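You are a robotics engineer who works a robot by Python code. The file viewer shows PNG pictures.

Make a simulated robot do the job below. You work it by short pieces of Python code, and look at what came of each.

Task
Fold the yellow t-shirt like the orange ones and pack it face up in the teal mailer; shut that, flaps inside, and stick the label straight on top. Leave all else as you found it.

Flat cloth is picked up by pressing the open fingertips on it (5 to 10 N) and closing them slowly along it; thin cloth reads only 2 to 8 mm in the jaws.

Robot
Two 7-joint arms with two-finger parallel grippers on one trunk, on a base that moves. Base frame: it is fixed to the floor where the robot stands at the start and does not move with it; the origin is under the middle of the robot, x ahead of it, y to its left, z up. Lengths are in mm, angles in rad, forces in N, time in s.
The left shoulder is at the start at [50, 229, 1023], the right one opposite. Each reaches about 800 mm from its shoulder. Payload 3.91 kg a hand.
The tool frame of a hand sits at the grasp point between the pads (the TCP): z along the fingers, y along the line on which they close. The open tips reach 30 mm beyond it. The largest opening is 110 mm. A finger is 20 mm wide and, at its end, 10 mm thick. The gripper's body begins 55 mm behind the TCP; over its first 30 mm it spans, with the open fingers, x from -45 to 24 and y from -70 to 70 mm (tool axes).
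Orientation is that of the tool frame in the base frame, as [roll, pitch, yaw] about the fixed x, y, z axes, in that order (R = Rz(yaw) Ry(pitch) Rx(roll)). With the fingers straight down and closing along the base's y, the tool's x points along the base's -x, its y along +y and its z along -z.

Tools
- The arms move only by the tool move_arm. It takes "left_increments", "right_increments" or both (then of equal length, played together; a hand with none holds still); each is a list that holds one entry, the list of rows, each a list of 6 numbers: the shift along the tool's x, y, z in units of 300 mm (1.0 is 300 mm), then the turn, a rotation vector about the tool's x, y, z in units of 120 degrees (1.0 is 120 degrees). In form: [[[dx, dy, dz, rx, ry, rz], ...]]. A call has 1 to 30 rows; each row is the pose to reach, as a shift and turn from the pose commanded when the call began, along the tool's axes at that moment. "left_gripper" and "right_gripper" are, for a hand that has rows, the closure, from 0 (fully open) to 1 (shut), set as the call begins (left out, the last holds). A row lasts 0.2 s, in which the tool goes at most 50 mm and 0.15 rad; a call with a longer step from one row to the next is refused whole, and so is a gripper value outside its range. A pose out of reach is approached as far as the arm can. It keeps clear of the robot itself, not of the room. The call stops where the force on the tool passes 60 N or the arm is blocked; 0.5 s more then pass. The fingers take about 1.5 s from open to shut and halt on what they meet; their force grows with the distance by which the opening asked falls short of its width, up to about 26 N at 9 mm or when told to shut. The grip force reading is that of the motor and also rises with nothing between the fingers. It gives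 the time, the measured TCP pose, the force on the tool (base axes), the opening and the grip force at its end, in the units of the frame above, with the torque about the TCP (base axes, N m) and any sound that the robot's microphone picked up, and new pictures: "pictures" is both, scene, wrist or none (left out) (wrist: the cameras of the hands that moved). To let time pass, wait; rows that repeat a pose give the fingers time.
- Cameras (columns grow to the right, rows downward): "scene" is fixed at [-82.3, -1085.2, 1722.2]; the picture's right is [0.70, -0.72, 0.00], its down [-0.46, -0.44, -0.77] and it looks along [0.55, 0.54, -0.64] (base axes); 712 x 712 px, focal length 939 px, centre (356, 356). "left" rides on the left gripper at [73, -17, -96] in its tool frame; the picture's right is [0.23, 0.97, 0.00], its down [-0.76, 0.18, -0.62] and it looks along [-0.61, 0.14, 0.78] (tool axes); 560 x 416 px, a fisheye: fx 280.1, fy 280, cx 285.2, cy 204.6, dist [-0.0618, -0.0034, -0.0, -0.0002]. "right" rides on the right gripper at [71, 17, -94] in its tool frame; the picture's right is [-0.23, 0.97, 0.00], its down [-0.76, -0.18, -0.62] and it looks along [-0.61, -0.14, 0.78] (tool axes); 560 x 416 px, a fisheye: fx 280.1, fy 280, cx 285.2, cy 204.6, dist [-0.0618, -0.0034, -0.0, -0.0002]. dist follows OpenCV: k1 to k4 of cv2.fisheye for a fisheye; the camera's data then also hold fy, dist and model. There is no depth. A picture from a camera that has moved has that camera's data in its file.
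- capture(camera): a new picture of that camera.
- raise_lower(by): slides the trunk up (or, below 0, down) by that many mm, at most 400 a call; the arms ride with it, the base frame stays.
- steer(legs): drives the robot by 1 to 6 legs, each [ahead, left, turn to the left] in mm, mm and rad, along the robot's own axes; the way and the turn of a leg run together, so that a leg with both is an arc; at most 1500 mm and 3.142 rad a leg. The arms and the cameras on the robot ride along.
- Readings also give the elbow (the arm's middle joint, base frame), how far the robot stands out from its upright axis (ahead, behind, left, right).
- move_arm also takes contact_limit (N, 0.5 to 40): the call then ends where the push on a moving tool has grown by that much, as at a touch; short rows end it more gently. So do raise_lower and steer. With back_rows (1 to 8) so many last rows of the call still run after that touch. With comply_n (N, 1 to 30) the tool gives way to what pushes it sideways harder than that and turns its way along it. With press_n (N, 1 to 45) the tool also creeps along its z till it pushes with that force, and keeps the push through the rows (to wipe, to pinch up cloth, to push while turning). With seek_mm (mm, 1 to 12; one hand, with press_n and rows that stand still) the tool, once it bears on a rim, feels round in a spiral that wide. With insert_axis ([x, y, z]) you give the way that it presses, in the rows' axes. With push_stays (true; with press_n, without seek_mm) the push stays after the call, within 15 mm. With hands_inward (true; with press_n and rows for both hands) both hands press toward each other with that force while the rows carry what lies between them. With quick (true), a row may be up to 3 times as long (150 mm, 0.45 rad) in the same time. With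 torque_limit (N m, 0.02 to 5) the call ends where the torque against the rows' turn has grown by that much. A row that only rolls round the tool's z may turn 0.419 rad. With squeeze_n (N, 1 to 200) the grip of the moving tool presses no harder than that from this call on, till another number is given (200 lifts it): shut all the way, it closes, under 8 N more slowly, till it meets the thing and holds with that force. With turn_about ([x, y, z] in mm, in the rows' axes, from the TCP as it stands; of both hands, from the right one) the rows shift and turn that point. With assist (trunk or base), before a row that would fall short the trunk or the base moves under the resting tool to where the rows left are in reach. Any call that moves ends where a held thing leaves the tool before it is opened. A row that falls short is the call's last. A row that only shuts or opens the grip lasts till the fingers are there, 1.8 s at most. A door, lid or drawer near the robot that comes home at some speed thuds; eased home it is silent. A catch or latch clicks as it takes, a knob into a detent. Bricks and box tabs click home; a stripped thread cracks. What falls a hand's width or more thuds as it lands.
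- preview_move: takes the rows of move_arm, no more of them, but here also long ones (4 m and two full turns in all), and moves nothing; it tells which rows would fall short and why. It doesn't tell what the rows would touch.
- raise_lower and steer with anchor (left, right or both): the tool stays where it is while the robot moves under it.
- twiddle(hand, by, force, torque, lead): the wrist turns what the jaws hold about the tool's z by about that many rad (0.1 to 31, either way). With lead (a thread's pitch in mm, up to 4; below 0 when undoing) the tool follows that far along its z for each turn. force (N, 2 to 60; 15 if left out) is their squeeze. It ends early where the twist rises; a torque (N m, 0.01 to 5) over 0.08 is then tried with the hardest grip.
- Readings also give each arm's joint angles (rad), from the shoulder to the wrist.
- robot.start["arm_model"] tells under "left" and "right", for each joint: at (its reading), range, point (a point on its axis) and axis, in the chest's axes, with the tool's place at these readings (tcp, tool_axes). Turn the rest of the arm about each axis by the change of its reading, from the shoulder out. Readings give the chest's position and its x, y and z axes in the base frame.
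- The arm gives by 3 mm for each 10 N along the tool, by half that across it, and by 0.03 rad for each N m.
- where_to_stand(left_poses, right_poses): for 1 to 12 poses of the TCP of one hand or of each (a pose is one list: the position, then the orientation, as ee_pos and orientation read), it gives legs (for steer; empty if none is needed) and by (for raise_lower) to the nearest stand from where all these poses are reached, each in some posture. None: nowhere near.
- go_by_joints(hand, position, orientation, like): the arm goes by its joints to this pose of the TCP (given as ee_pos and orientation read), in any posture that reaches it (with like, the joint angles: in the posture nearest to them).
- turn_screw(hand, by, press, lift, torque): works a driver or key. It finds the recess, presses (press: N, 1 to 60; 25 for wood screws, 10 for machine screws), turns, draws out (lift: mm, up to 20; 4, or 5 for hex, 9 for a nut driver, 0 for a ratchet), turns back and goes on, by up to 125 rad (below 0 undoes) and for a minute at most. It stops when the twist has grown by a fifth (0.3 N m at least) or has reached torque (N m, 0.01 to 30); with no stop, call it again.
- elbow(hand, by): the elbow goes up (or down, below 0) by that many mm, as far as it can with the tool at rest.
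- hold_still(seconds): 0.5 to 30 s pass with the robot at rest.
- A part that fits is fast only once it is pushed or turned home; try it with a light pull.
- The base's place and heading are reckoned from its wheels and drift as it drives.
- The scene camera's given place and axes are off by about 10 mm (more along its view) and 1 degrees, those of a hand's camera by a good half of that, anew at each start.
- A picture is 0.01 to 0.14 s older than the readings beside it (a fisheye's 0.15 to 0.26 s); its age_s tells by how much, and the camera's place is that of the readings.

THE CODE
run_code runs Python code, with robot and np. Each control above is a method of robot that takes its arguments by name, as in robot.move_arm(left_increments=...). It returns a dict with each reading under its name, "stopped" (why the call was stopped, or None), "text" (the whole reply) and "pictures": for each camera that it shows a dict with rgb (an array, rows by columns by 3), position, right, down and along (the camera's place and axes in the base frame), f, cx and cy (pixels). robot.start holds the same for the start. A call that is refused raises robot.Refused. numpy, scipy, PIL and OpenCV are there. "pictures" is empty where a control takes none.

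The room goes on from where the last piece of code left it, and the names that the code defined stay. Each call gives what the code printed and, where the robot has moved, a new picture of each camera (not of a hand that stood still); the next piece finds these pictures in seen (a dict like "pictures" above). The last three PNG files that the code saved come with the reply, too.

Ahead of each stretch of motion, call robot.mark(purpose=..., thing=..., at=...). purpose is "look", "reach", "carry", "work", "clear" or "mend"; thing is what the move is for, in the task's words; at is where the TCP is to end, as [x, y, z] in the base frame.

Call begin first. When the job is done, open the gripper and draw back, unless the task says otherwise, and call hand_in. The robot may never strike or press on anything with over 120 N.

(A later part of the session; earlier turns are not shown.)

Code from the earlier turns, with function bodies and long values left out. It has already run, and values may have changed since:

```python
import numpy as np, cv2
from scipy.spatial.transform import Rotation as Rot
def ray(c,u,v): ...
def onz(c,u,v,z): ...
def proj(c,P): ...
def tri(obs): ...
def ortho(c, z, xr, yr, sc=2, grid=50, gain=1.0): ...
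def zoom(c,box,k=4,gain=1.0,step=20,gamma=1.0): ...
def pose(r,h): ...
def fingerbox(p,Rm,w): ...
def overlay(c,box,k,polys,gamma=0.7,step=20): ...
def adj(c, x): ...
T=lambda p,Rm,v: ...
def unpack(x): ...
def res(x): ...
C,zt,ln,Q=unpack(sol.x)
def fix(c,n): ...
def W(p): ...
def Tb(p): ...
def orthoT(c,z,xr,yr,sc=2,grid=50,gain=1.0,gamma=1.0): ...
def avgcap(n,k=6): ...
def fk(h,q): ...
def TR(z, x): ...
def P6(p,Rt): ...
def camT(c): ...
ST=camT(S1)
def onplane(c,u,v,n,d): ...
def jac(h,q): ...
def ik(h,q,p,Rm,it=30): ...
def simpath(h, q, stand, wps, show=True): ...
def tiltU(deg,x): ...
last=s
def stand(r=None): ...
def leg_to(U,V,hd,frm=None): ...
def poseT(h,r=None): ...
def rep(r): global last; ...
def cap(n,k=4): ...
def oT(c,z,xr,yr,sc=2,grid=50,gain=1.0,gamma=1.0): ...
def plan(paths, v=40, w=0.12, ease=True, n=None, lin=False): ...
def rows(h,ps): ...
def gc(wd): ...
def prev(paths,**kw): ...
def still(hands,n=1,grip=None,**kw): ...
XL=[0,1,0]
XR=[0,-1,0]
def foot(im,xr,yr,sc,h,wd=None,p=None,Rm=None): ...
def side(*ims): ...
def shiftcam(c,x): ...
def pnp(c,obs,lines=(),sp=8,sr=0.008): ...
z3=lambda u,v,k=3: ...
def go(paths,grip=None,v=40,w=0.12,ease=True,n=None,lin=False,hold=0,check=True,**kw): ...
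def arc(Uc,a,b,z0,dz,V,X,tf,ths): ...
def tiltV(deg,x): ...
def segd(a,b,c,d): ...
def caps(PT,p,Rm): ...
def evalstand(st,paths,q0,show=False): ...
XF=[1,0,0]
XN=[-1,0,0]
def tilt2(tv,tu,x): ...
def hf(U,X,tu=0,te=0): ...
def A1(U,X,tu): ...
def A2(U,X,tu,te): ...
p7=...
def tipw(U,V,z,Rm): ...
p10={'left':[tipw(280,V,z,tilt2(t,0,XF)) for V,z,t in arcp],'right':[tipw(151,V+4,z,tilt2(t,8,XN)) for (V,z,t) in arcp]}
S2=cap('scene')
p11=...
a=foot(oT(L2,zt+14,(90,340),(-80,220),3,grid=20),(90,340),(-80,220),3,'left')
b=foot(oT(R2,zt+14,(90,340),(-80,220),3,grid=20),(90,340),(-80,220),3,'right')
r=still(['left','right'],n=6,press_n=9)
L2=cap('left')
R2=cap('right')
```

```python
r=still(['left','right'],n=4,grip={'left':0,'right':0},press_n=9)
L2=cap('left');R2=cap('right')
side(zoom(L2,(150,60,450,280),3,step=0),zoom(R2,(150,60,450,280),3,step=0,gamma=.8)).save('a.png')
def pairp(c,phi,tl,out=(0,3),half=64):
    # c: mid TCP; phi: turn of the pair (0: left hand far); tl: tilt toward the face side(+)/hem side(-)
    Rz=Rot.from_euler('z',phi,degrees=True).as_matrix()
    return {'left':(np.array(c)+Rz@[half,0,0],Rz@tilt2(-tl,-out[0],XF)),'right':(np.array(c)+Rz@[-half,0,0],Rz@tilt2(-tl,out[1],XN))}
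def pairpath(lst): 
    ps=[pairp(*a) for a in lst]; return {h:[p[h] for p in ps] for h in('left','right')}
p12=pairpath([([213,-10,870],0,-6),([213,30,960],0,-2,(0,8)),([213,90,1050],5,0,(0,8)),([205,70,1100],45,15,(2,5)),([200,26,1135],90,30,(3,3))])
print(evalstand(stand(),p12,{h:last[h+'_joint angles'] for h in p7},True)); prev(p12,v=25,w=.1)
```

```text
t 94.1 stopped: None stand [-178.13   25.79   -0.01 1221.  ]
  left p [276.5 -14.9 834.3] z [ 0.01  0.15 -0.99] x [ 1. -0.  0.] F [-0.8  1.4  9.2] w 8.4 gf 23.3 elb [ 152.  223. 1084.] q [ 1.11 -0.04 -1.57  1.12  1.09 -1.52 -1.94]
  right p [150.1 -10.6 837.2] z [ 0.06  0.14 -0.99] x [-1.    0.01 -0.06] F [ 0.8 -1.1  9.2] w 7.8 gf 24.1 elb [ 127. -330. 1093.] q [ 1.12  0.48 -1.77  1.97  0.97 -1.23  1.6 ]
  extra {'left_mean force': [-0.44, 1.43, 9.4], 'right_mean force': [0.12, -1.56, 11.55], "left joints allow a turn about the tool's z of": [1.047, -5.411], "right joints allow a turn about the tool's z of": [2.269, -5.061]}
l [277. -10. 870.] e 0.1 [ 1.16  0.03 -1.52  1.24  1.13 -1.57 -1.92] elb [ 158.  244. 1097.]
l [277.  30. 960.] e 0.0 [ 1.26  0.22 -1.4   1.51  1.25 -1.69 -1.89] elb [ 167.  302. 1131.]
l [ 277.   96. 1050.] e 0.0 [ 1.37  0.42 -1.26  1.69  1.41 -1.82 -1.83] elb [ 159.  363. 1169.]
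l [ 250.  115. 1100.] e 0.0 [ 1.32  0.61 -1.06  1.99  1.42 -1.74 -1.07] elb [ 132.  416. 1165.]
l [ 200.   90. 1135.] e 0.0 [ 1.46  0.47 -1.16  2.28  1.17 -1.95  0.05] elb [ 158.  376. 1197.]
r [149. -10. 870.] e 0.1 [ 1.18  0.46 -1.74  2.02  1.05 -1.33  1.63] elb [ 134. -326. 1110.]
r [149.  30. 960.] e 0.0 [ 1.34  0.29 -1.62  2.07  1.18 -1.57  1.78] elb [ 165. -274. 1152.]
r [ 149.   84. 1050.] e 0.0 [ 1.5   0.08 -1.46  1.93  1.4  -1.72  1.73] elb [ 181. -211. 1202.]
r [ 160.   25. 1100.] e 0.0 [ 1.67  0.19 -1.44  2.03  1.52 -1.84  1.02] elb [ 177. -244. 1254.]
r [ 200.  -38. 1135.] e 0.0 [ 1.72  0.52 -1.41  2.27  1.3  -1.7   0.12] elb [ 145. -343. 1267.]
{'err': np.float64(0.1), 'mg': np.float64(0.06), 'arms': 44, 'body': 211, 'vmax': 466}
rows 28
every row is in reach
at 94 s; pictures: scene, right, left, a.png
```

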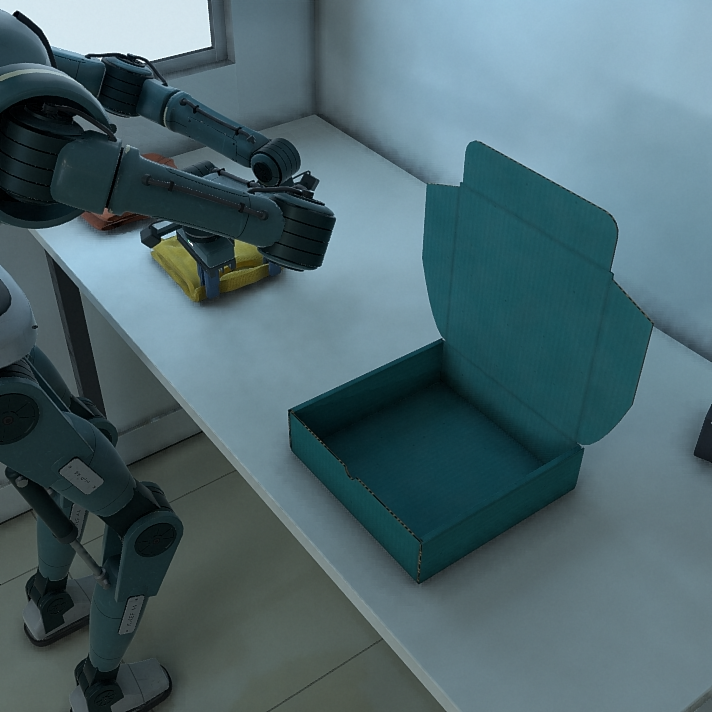

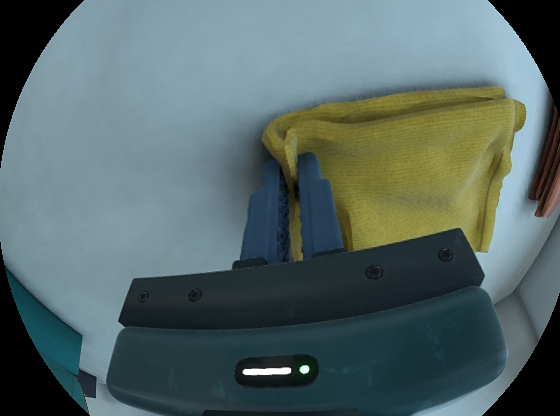

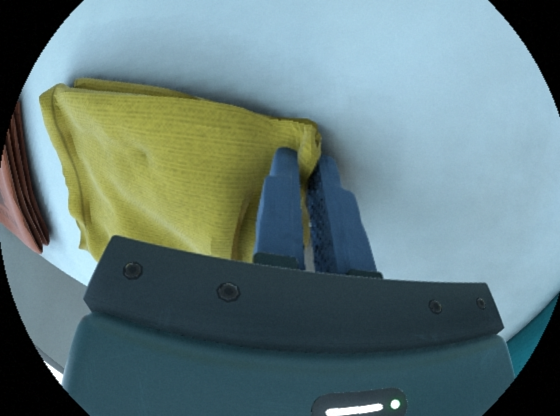

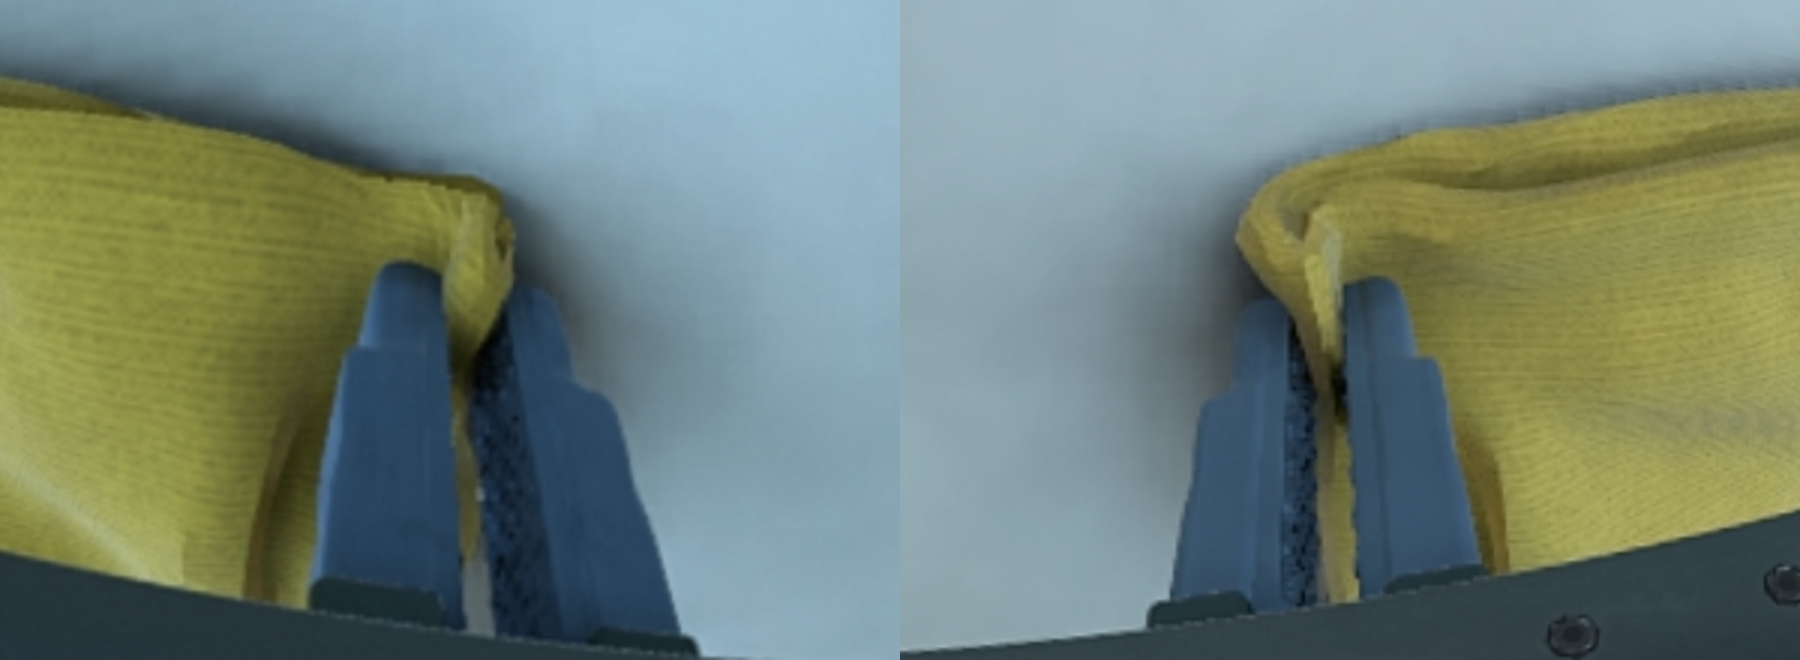

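```python
robot.mark(purpose='carry',thing='yellow t-shirt',at=list(W([125,-535,850])))
p12=pairpath([([213,-10,870],0,-6),([213,30,960],0,-2,(0,6)),([213,90,1065],0,0,(0,6))])
r=go(p12,v=22,w=.1)
L2=cap('left');R2=cap('right');S2=cap('scene')
side(zoom(L2,(150,20,450,260),3,step=0),zoom(R2,(150,20,450,260),3,step=0,gamma=.8)).save('a.png')
zoom(S2,(120,100,320,300),6,step=0,gamma=.8).save('b.png')
```

```text
t 97.4 stopped: None stand [-178.13   25.79   -0.01 1222.8 ]
  left p [ 277.1   92.8 1059.7] z [-0. -0. -1.] x [ 1. -0. -0.] F [-0.3 -0.2 -0.5] w 7.1 gf 20.3 elb [ 163.  366. 1194.] q [ 1.45  0.43 -1.34  1.69  1.49 -1.76 -1.9 ]
  right p [ 149.4   89.9 1059.4] z [ 0.1   0.   -0.99] x [-0.99  0.   -0.1 ] F [ 0.   0.3 -0.9] w 6.5 gf 21.3 elb [ 184. -203. 1203.] q [ 1.5   0.06 -1.43  1.89  1.44 -1.74  1.8 ]
  extra {"left joints allow a turn about the tool's z of": [1.047, -4.887], "right joints allow a turn about the tool's z of": [1.222, -4.712]}
at 98 s; pictures: scene, right, left, a.png, b.png
```

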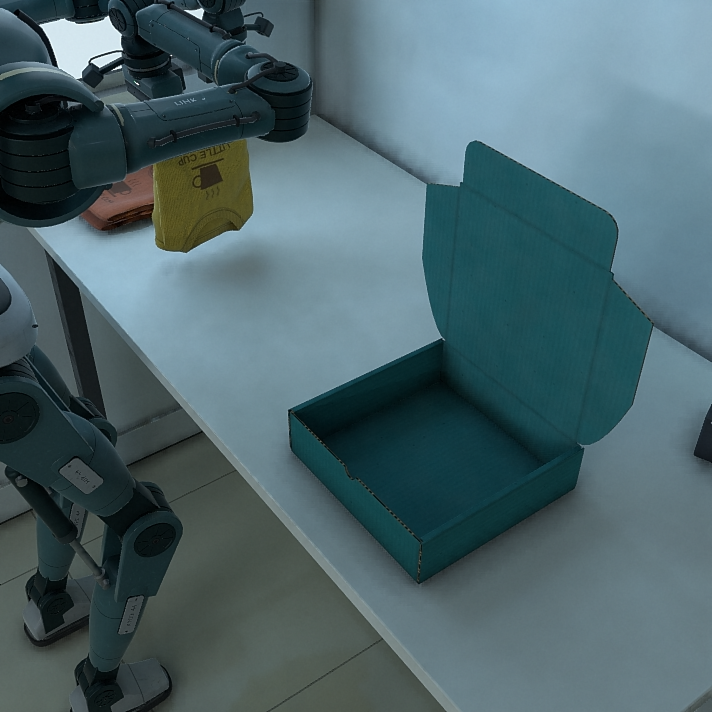

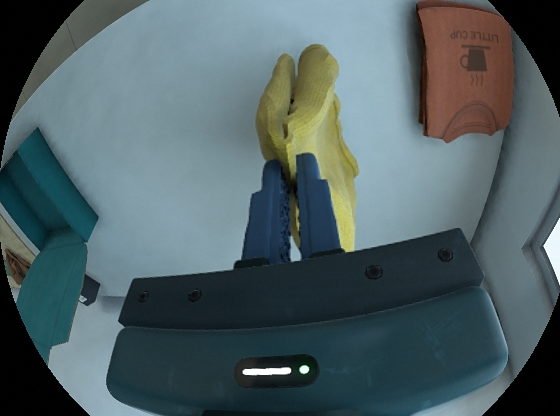

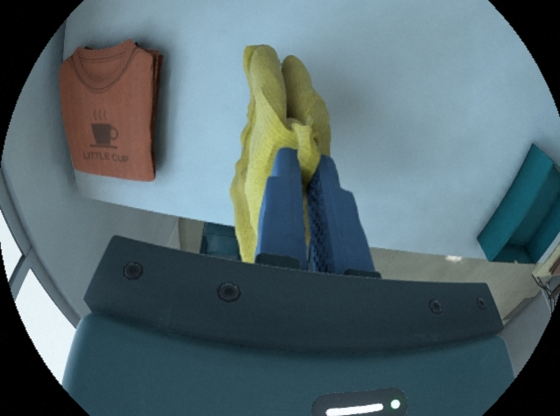

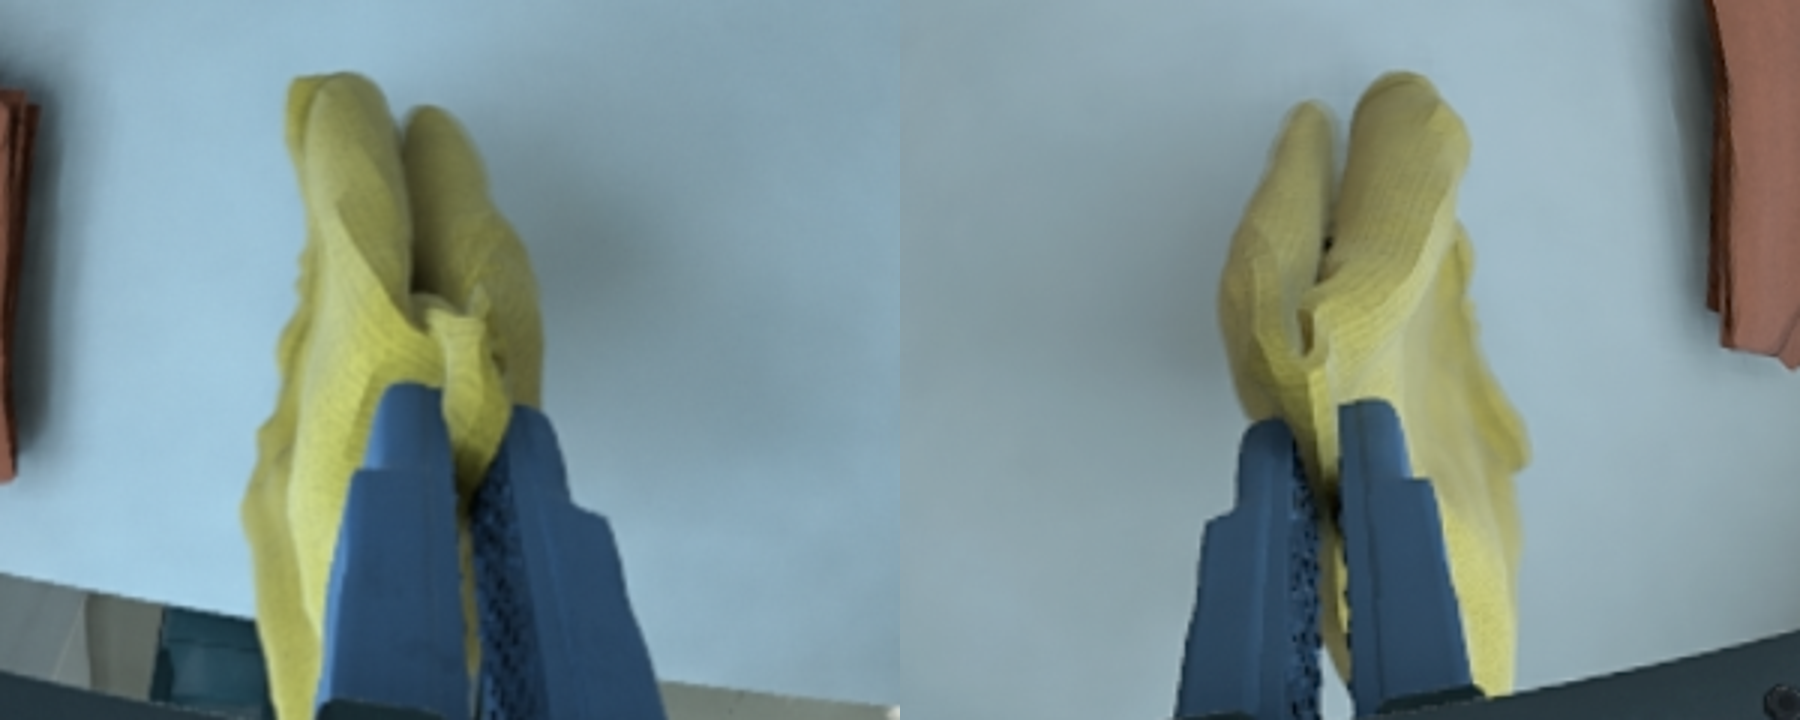

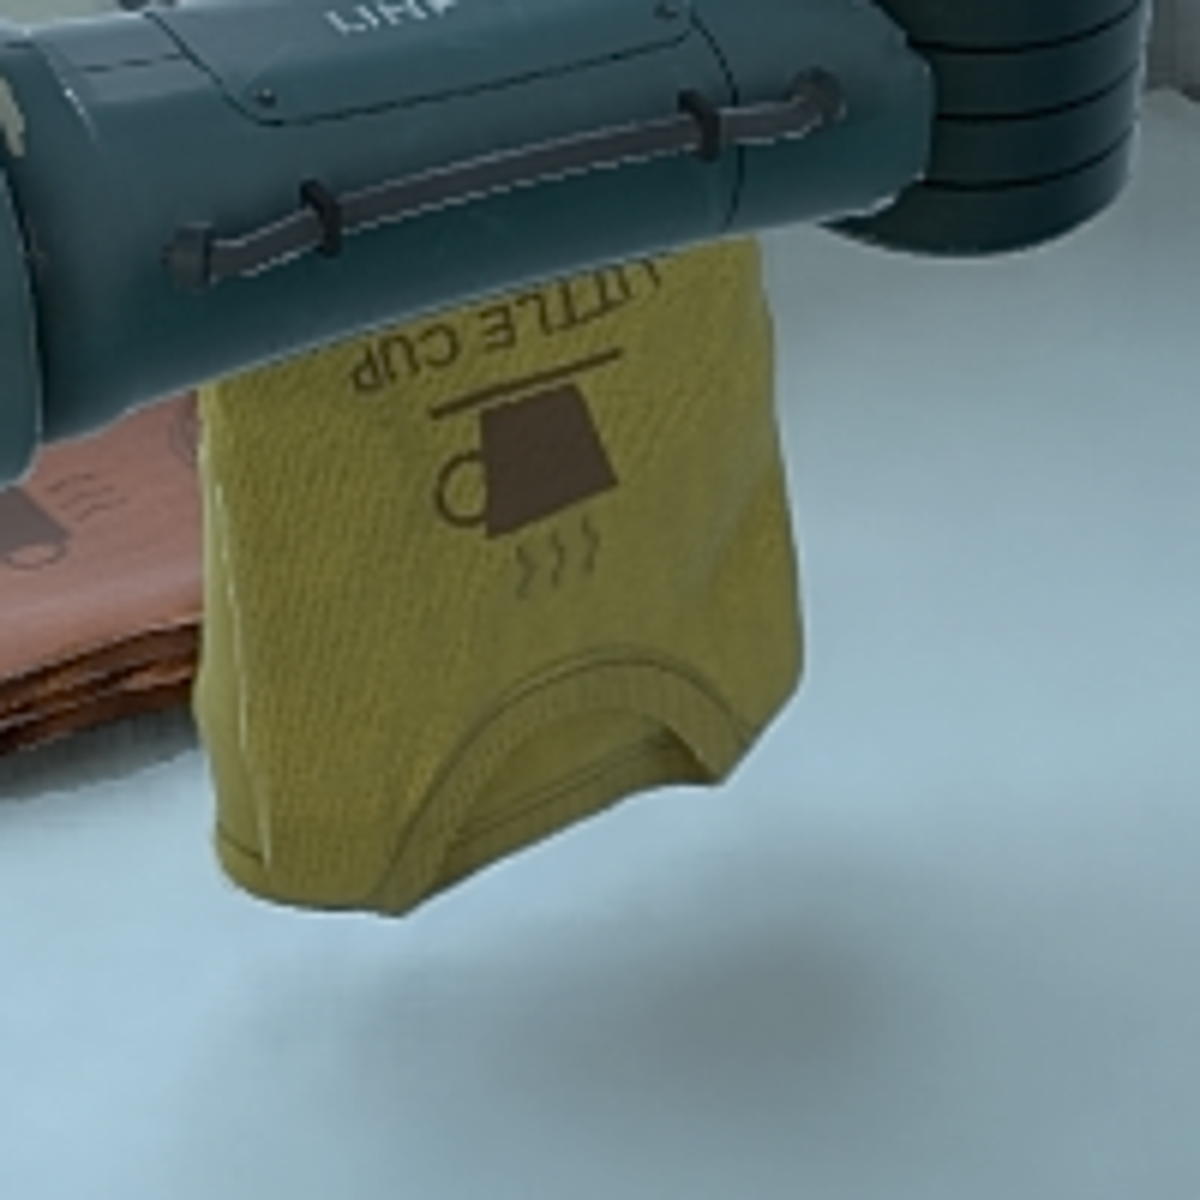

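```python
print('collar tips',onplane(ST,186.5,252,[0,1,0],75),onplane(ST,240,230,[0,1,0],75))
p13=pairpath([([209,80,1085],22,7,(1,5)),([205,62,1108],45,15,(2,5)),([202,44,1125],68,23,(2,4)),([200,26,1135],90,30,(3,3))])
r=go(p13,v=22,w=.1)
r=rep(robot.steer(legs=[leg_to(-215,-535,0)]))
L2=cap('left');R2=cap('right');S2=cap('scene')
a=oT(L2,869,(20,400),(-750,-320),2,grid=50,gain=1.5);b=oT(R2,869,(20,400),(-750,-320),2,grid=50,gain=1.5)
side(a,b).save('a.png')
```

```text
collar tips [165.455  75.    835.91 ] [272.084  75.    841.981]
t 103.1 stopped: None stand [-178.13   25.79   -0.01 1222.1 ]
  left p [ 200.6   89.  1135.1] z [ 0.5  -0.05 -0.86] x [ 0.02  1.   -0.05] F [ 0.5 -2.9 -0.4] w 6.7 gf 19.1 elb [ 153.  391. 1246.] q [ 1.64  0.52 -1.34  2.29  1.26 -1.77  0.12]
  right p [ 199.8  -36.7 1136.3] z [ 0.5   0.04 -0.86] x [ 0.03 -1.   -0.03] F [-0.1  2.9 -0.9] w 6.3 gf 20.3 elb [ 139. -343. 1300.] q [ 1.85  0.53 -1.53  2.28  1.35 -1.61  0.15]
  extra {"left joints allow a turn about the tool's z of": [3.142, -2.967], "right joints allow a turn about the tool's z of": [2.967, -3.142]}
t 108.7 stopped: None stand [-213.27 -535.62    0.01 1221.9 ]
  left p [ 167.2 -466.1 1135.1] z [ 0.5  -0.05 -0.86] x [ 0.01  1.   -0.05] F [ 0.1 -2.6  0.1] w 6.7 gf 18.6 elb [ 115. -165. 1246.] q [ 1.64  0.52 -1.34  2.29  1.26 -1.77  0.12]
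  right p [ 168.1 -592.  1136.5] z [ 0.5   0.05 -0.86] x [ 0.04 -1.   -0.03] F [-0.1  3.  -0.9] w 6.3 gf 20.4 elb [ 112. -899. 1300.] q [ 1.85  0.53 -1.53  2.28  1.35 -1.61  0.15]
at 110 s; pictures: scene, right, left, a.png
```

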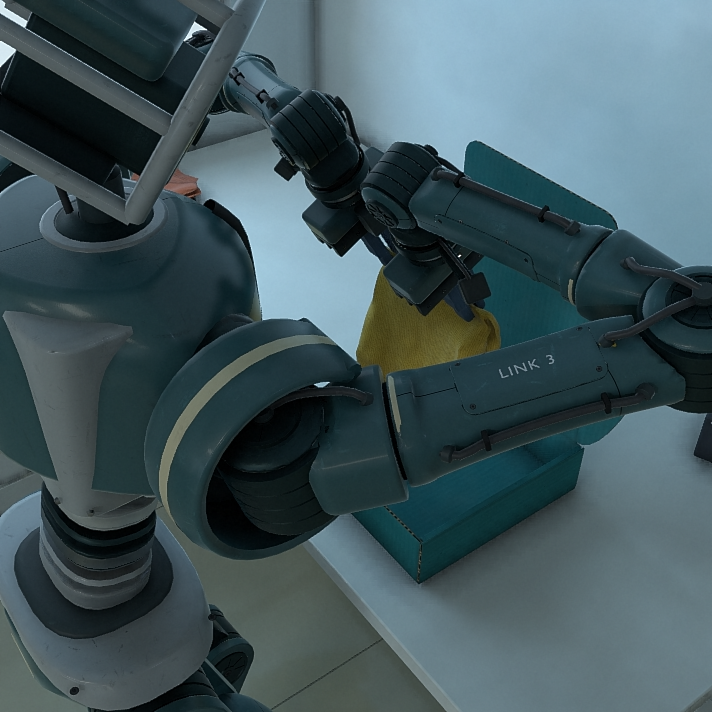

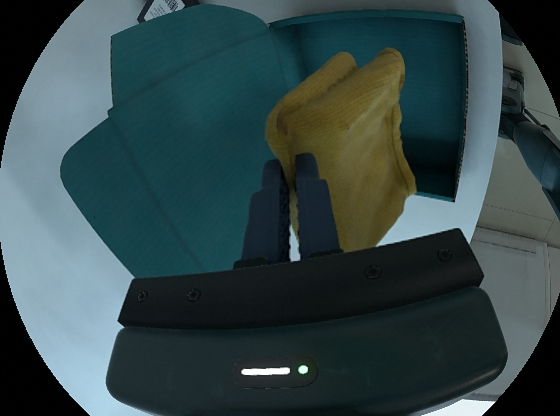

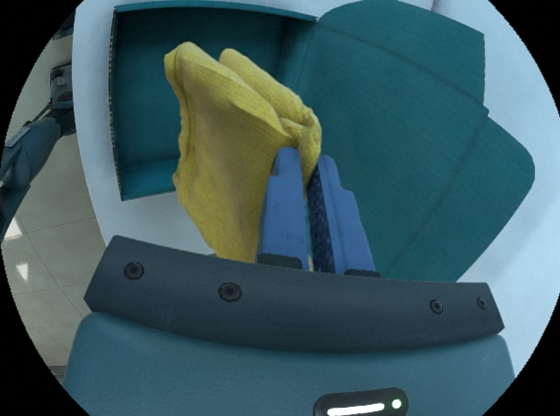

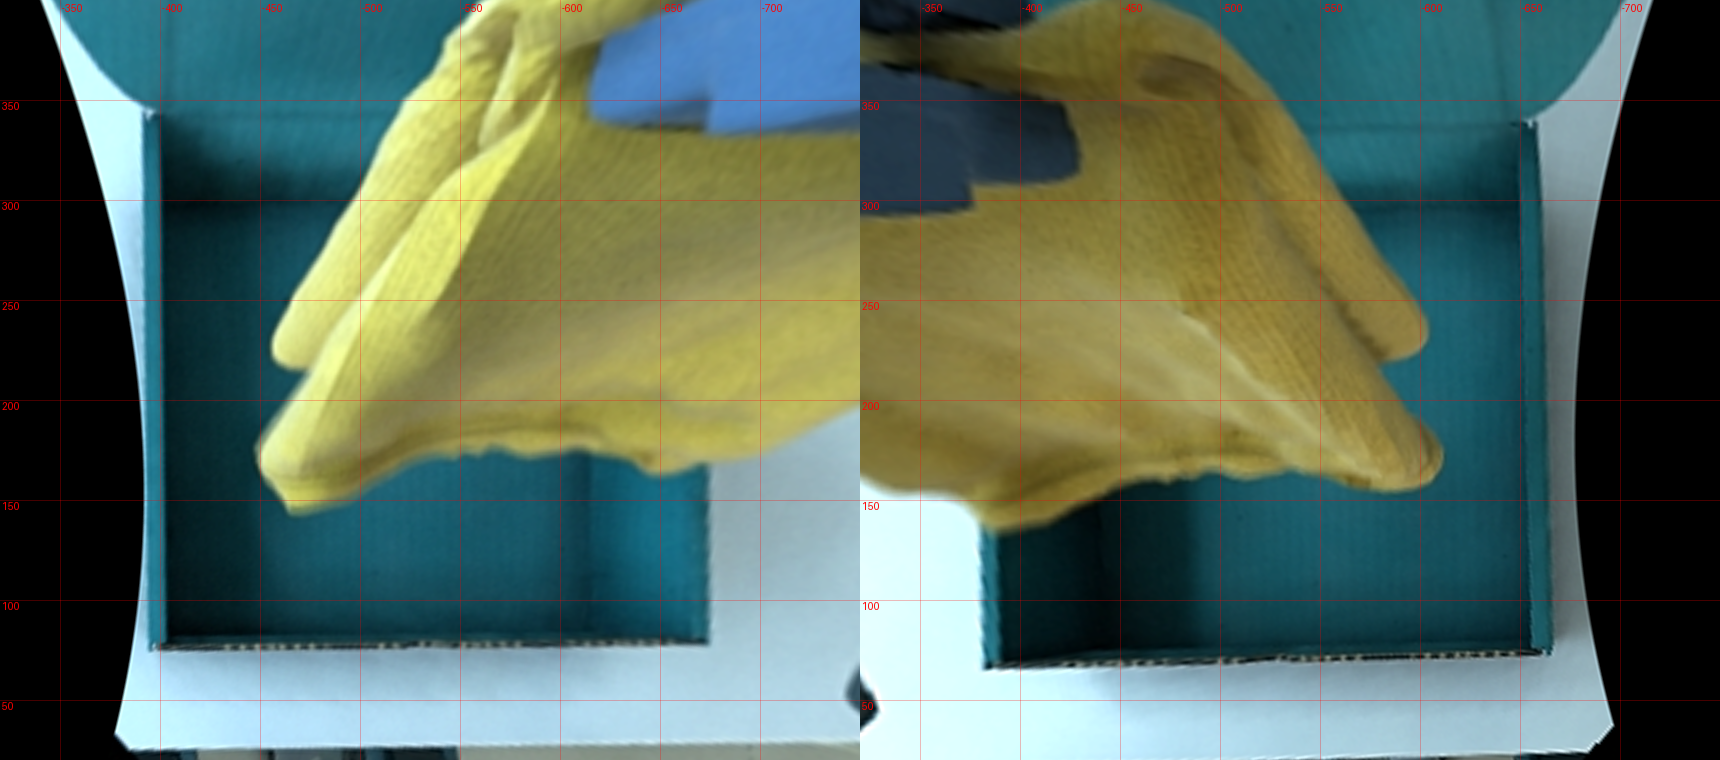

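```python
def boxp(U,z,tl,Vc=-529,half=61):
    out={}
    for h,sg,X in(('left',1,XL),('right',-1,XR)):
        Rm=tiltU(tl,X); Rm=Rot.from_rotvec(Rm[:,1]*0).as_matrix()@TR(Rm[:,2]+[0,-sg*0.05,0],X)
        out[h]=tipw(U+(1 if h=='left' else -1),Vc+sg*half,z,Rm)
    return out
def boxpath(lst,**kw):
    ps=[boxp(*a,**kw) for a in lst]; return {h:[p[h] for p in ps] for h in('left','right')}
robot.mark(purpose='carry',thing='yellow t-shirt',at=list(W([122,-529,856])))
p14=boxpath([(270,1085,38),(308,1025,44)])
print(evalstand(stand(),boxpath([(270,1085,38),(308,1025,44),(300,992,44),(205,910,32),(124,826,10)]),{h:last[h+'_joint angles'] for h in('left','right')},True))
r=go(p14,v=16,w=.08)
L2=cap('left');R2=cap('right')
side(zoom(L2,(100,0,450,260),3,step=0),zoom(R2,(150,0,500,260),3,step=0,gamma=.7)).save('a.png')
```

```text
l [ 253. -467. 1109.] e 0.0 [ 1.57  0.55 -1.45  2.1   0.97 -1.59 -0.09] elb [ 108. -159. 1225.]
l [ 288. -467. 1047.] e 0.0 [ 1.46  0.54 -1.58  2.02  0.69 -1.44 -0.06] elb [ 107. -160. 1190.]
l [ 280. -467. 1014.] e 0.1 [ 1.4   0.54 -1.63  2.03  0.6  -1.42 -0.02] elb [ 104. -160. 1173.]
l [ 190. -467.  935.] e 0.0 [ 1.25  0.55 -1.71  2.16  0.61 -1.48  0.11] elb [  93. -158. 1132.]
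l [ 120. -467.  856.] e 0.0 [ 1.11  0.54 -1.74  2.08  0.84 -1.38  0.05] elb [  79. -161. 1096.]
r [ 251. -591. 1109.] e 0.0 [ 1.77  0.53 -1.65  2.1   1.06 -1.47  0.04] elb [ 113. -901. 1275.]
r [ 286. -591. 1047.] e 0.0 [ 1.64  0.51 -1.78  2.03  0.77 -1.36  0.1 ] elb [ 120. -895. 1238.]
r [ 278. -591. 1014.] e 0.1 [ 1.58  0.5  -1.83  2.03  0.68 -1.35  0.15] elb [ 122. -892. 1220.]
r [ 188. -591.  935.] e 0.0 [ 1.43  0.48 -1.9   2.16  0.68 -1.4   0.28] elb [ 120. -889. 1177.]
r [ 118. -591.  856.] e 0.0 [ 1.28  0.47 -1.93  2.07  0.91 -1.27  0.2 ] elb [ 111. -886. 1135.]
{'err': np.float64(0.1), 'mg': np.float64(0.35), 'arms': 60, 'body': 243, 'vmax': -108}
t 112.6 stopped: None stand [-213.23 -535.82    0.01 1221.8 ]
  left p [ 288.4 -467.5 1046.6] z [ 0.69 -0.05 -0.72] x [ 0.03  1.   -0.03] F [ 0.2 -0.9 -0.3] w 6.5 gf 18.7 elb [ 113. -161. 1196.] q [ 1.48  0.53 -1.6   2.03  0.7  -1.44 -0.04]
  right p [ 286.6 -591.4 1045.9] z [ 0.69  0.05 -0.72] x [ 0.03 -1.   -0.03] F [-0.   1.2 -0.9] w 6.3 gf 20.8 elb [ 124. -895. 1237.] q [ 1.64  0.51 -1.77  2.04  0.77 -1.37  0.09]
  extra {"left joints allow a turn about the tool's z of": [3.665, -4.189], "right joints allow a turn about the tool's z of": [4.189, -3.665]}
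at 113 s; pictures: scene, right, left
```

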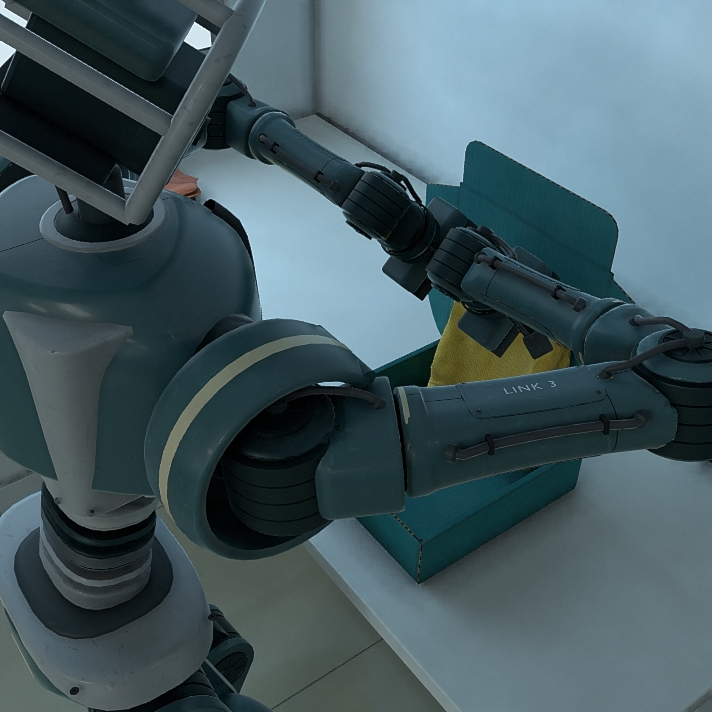

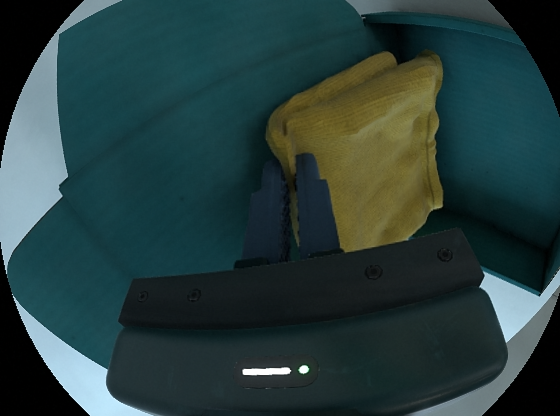

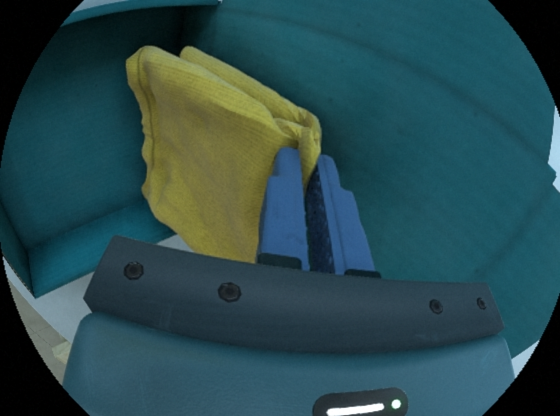

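```python
rep(last)
L2=cap('left');R2=cap('right')
side(zoom(L2,(100,0,400,260),3,step=20),zoom(R2,(220,0,520,260),3,step=20,gamma=.7)).save('a.png')
print('left hem corner',tri([(L2,128,62),(R2,441,207)]))
print('right hem corner',tri([(L2,143,190),(R2,441,60)]))
```

```text
t 112.6 stopped: None stand [-213.23 -535.82    0.01 1221.8 ]
  left p [ 288.4 -467.5 1046.6] z [ 0.69 -0.05 -0.72] x [ 0.03  1.   -0.03] F [ 0.2 -0.9 -0.3] w 6.5 gf 18.7 elb [ 113. -161. 1196.] q [ 1.48  0.53 -1.6   2.03  0.7  -1.44 -0.04]
  right p [ 286.6 -591.4 1045.9] z [ 0.69  0.05 -0.72] x [ 0.03 -1.   -0.03] F [-0.   1.2 -0.9] w 6.3 gf 20.8 elb [ 124. -895. 1237.] q [ 1.64  0.51 -1.77  2.04  0.77 -1.37  0.09]
  extra {"left joints allow a turn about the tool's z of": [3.665, -4.189], "right joints allow a turn about the tool's z of": [4.189, -3.665]}
left hem corner (array([ 259.714, -446.077,  860.399]), [array([-4.7,  0.9]), array([-3.2, -0.6])])
right hem corner (array([ 277.845, -612.04 ,  830.038]), [array([-2.7,  0.6]), array([-3.3, -0.3])])
at 116 s; pictures: a.png
```

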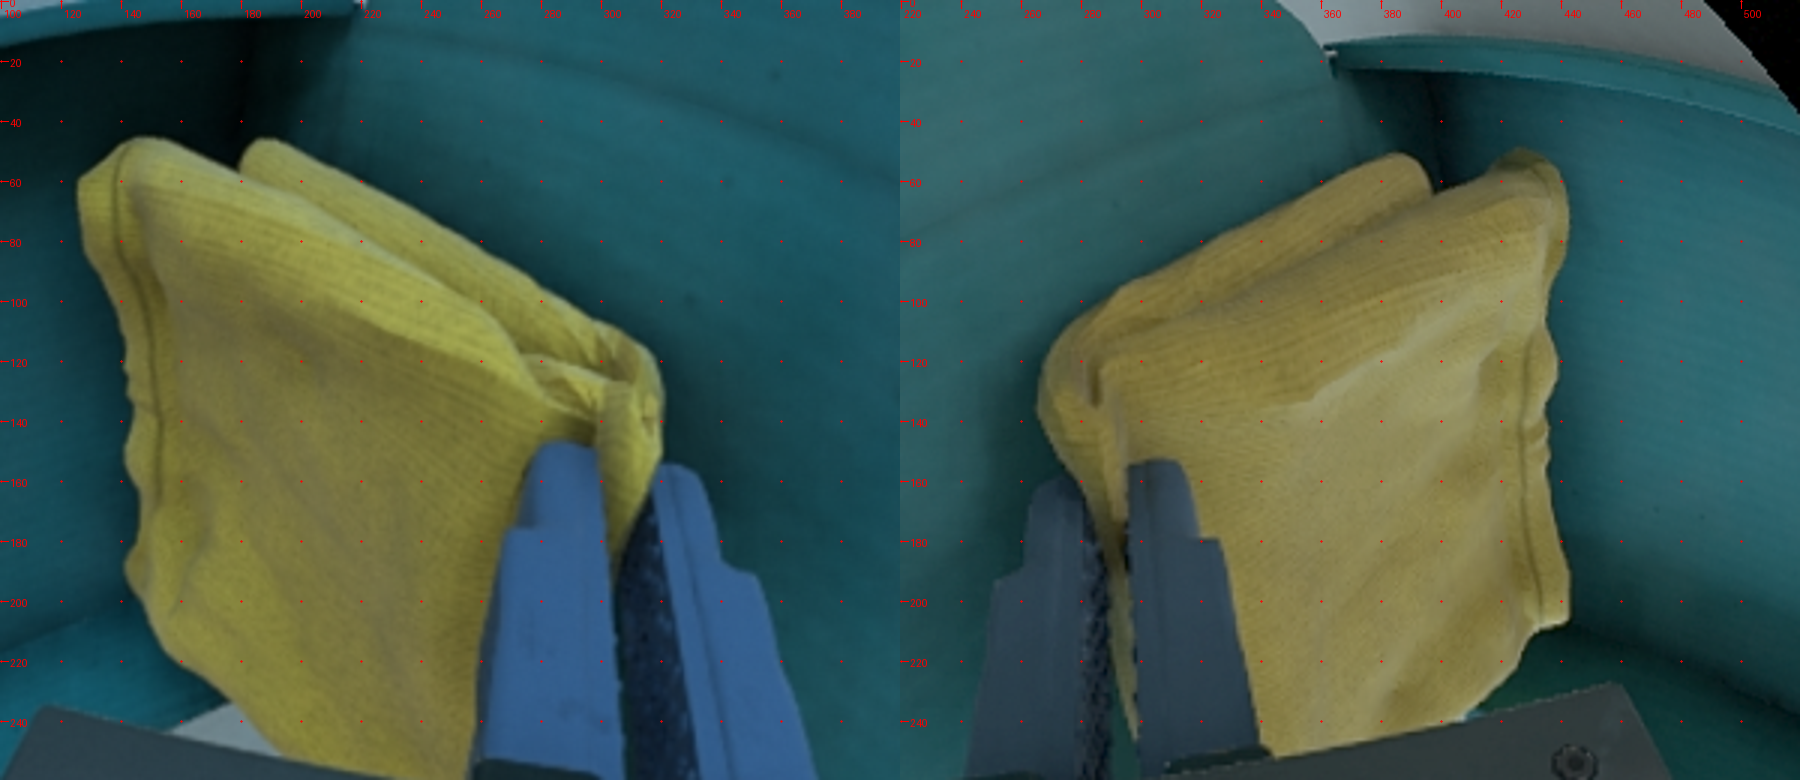

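```python
p15=boxpath([(308,996,44),(285,976,43),(245,948,40),(195,900,32)])
r=go(p15,v=14,w=.08)
L2=cap('left');R2=cap('right')
side(zoom(L2,(150,0,450,260),3,step=0),zoom(R2,(150,0,450,260),3,step=0,gamma=.7)).save('a.png')
```

```text
t 121.5 stopped: None stand [-213.23 -535.82    0.01 1222.7 ]
  left p [ 179.9 -466.2  924.9] z [ 0.53 -0.06 -0.84] x [ 0.03  1.   -0.05] F [ 0.3 -1.7 -0.2] w 6.5 gf 19.2 elb [  95. -158. 1127.] q [ 1.23  0.55 -1.75  2.19  0.55 -1.48  0.16]
  right p [ 178.4 -591.   925.4] z [ 0.54  0.05 -0.84] x [ 0.03 -1.   -0.04] F [-0.1  1.6 -0.7] w 6.3 gf 20.4 elb [ 124. -887. 1167.] q [ 1.4   0.48 -1.92  2.19  0.62 -1.43  0.33]
  extra {"left joints allow a turn about the tool's z of": [4.014, -4.014], "right joints allow a turn about the tool's z of": [4.014, -4.014]}
at 122 s; pictures: scene, right, left, a.png
```

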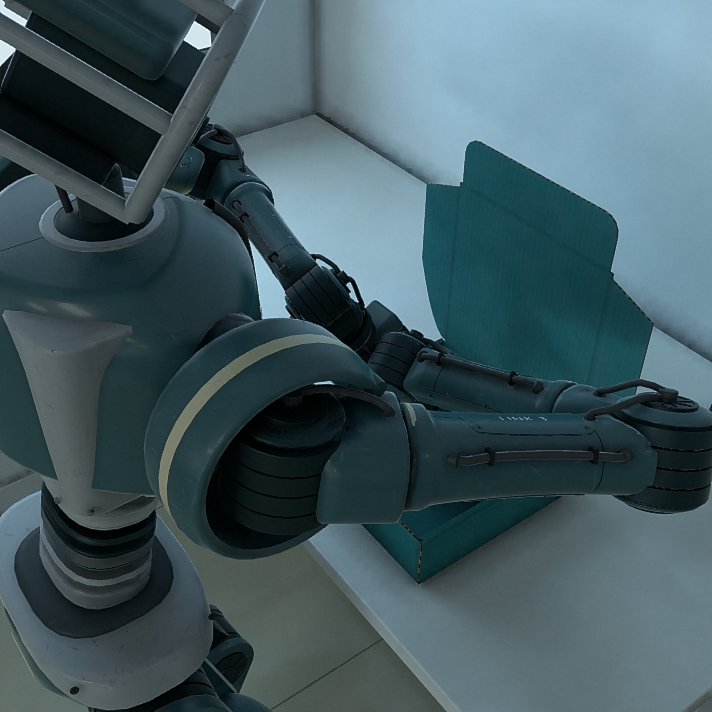

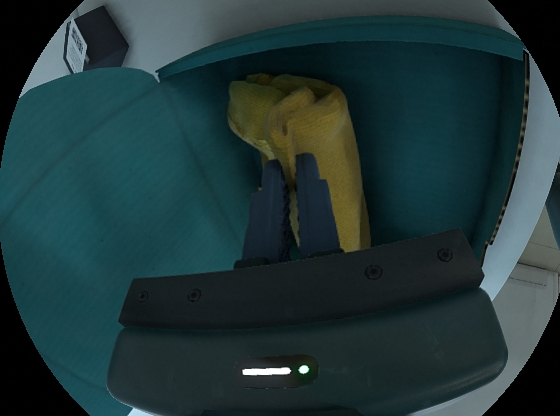

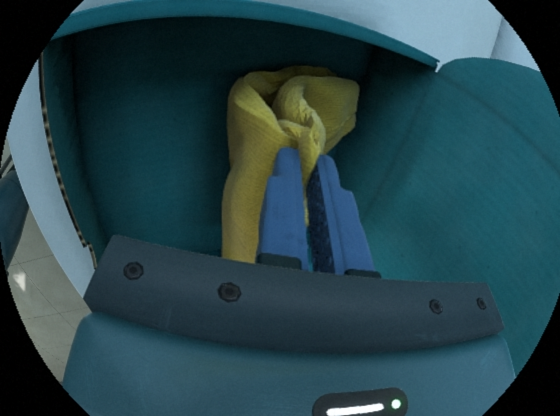

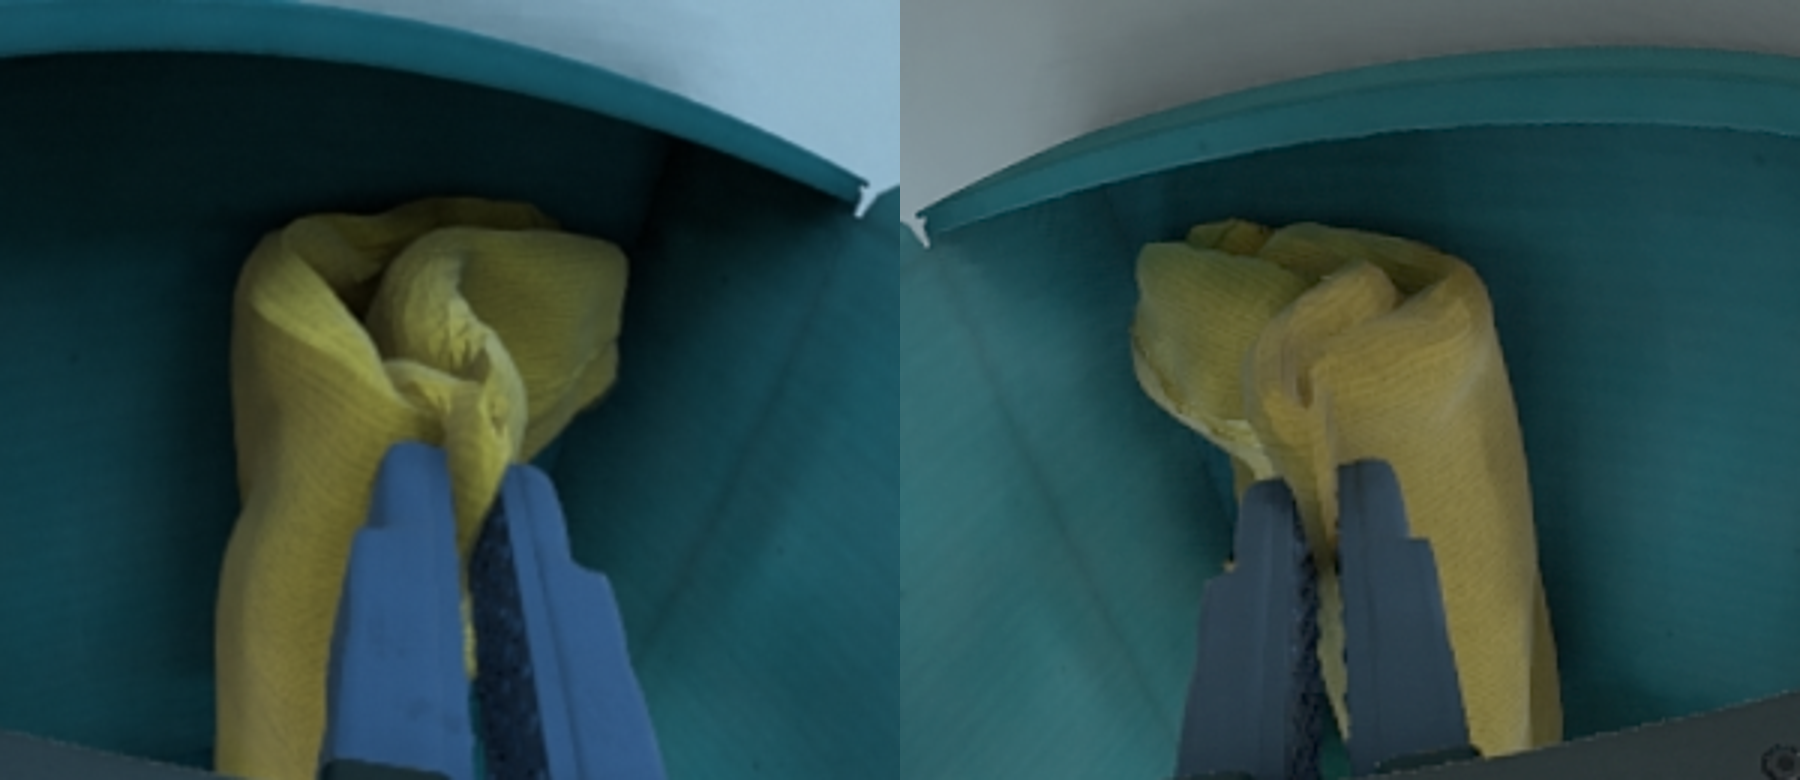

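```python
for z in (812,825): print('L shoulder',onz(L2,358,82,z),'R shoulder',onz(R2,230,82,z))
print('L hem',onz(L2,335,74,806),'R hem',onz(R2,248,77,806))
print('L floor corner',onz(L2,361,80,801),'top corner',onz(L2,436,68,869),'front',onz(L2,44,52,869))
print('R floor corner',onz(R2,232,75,801),'top corner',onz(R2,160,78,869),'front',onz(R2,526,52,869))
a=oT(L2,812,(60,360),(-680,-380),3,grid=20,gain=1.5);b=oT(R2,812,(60,360),(-680,-380),3,grid=20,gain=2)
side(a,b).save('a.png')
```

```text
L shoulder [ 318.752 -446.344  812.   ] R shoulder [ 313.197 -616.109  812.   ]
L shoulder [ 303.274 -442.348  825.   ] R shoulder [ 299.191 -620.504  825.   ]
L hem [ 291.75  -443.257  806.   ] R hem [ 293.662 -617.243  806.   ]
L floor corner [ 335.34  -446.935  801.   ] top corner [ 348.083 -398.893  869.   ] front [  75.452 -405.609  869.   ]
R floor corner [ 318.795 -620.101  801.   ] top corner [ 337.442 -651.441  869.   ] front [  72.606 -662.284  869.   ]
at 122 s; pictures: a.png
```

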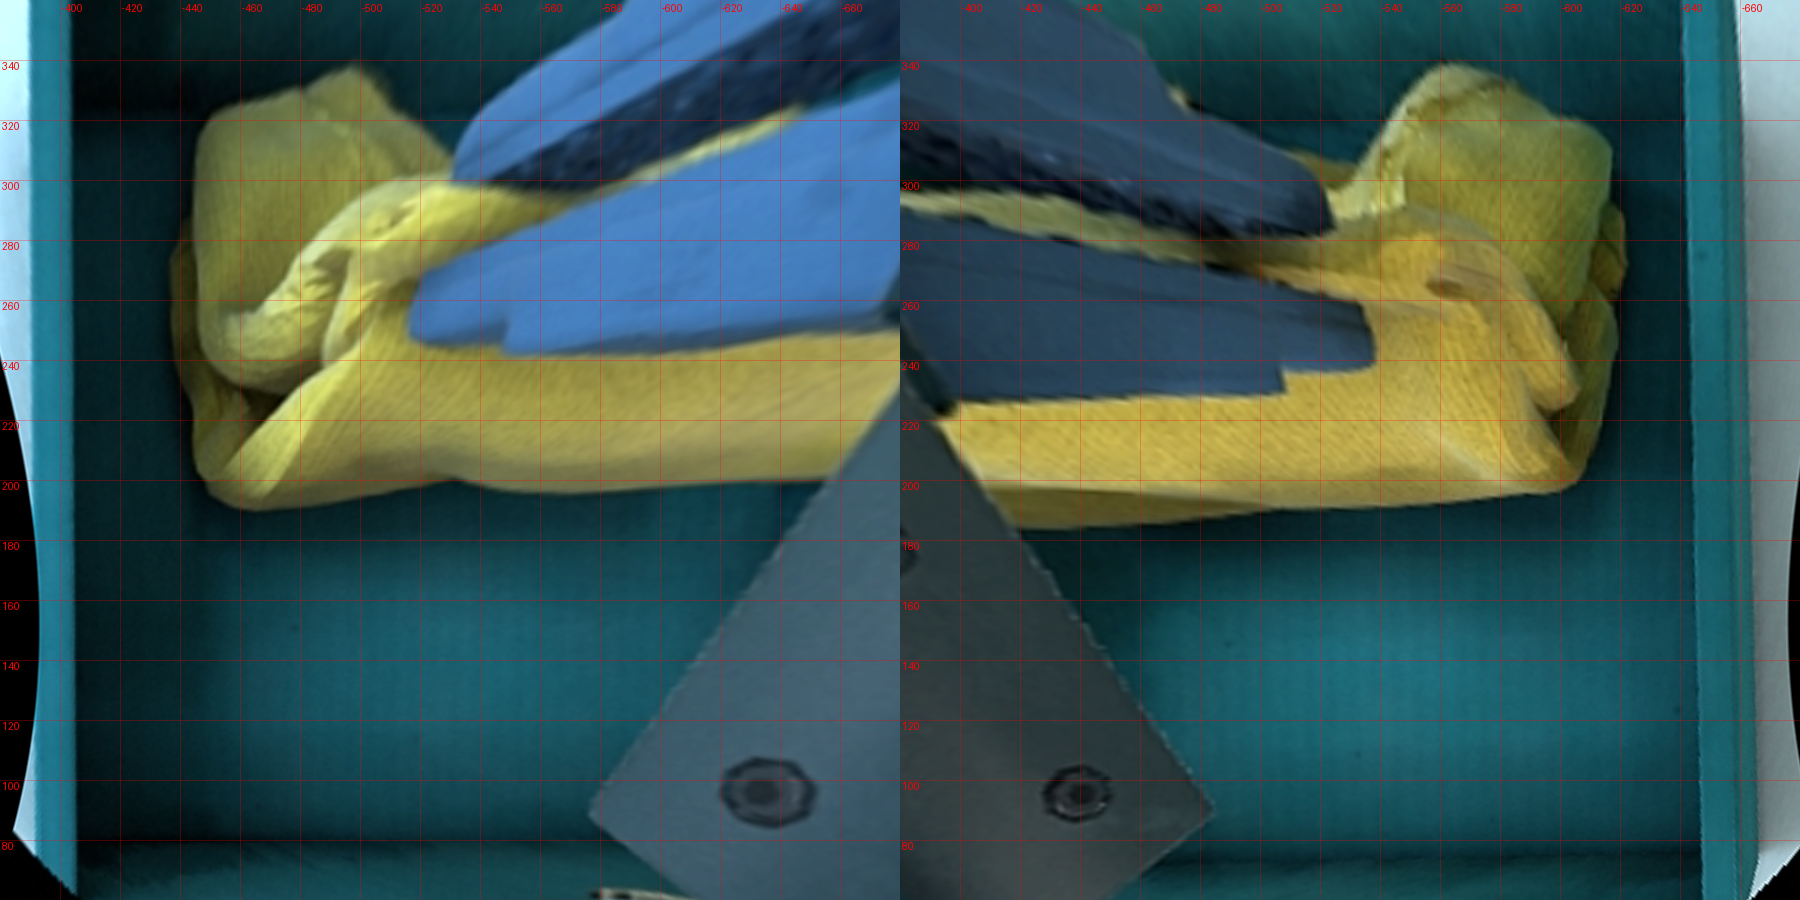

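```python
p16=boxpath([(160,870,24),(128,845,12),(110,829,5)])
r=go(p16,v=11,w=.07)
L2=cap('left');R2=cap('right')
side(zoom(L2,(150,0,500,260),3,step=0,gamma=.8),zoom(R2,(100,0,450,260),3,step=0,gamma=.6)).save('a.png')
a=oT(L2,822,(60,360),(-680,-380),3,grid=20,gain=1.5);b=oT(R2,822,(60,360),(-680,-380),3,grid=20,gain=2)
side(a,b).save('b.png')
```

```text
t 126.7 stopped: None stand [-213.23 -535.82    0.01 1223.  ]
  left p [ 108.5 -466.9  859.4] z [ 0.09 -0.05 -1.  ] x [ 0.    1.   -0.05] F [ 0.5 -1.6  0.3] w 6.5 gf 18.6 elb [  86. -161. 1101.] q [ 1.12  0.53 -1.74  2.08  0.95 -1.38  0.05]
  right p [ 106.6 -591.6  859.3] z [ 0.09  0.05 -0.99] x [ 0.01 -1.   -0.05] F [ 0.2  1.9 -0.2] w 6.3 gf 20.5 elb [ 114. -889. 1135.] q [ 1.28  0.49 -1.91  2.09  1.   -1.27  0.17]
  extra {"left joints allow a turn about the tool's z of": [3.491, -3.84], "right joints allow a turn about the tool's z of": [3.84, -3.491]}
at 127 s; pictures: scene, right, left, b.png
```

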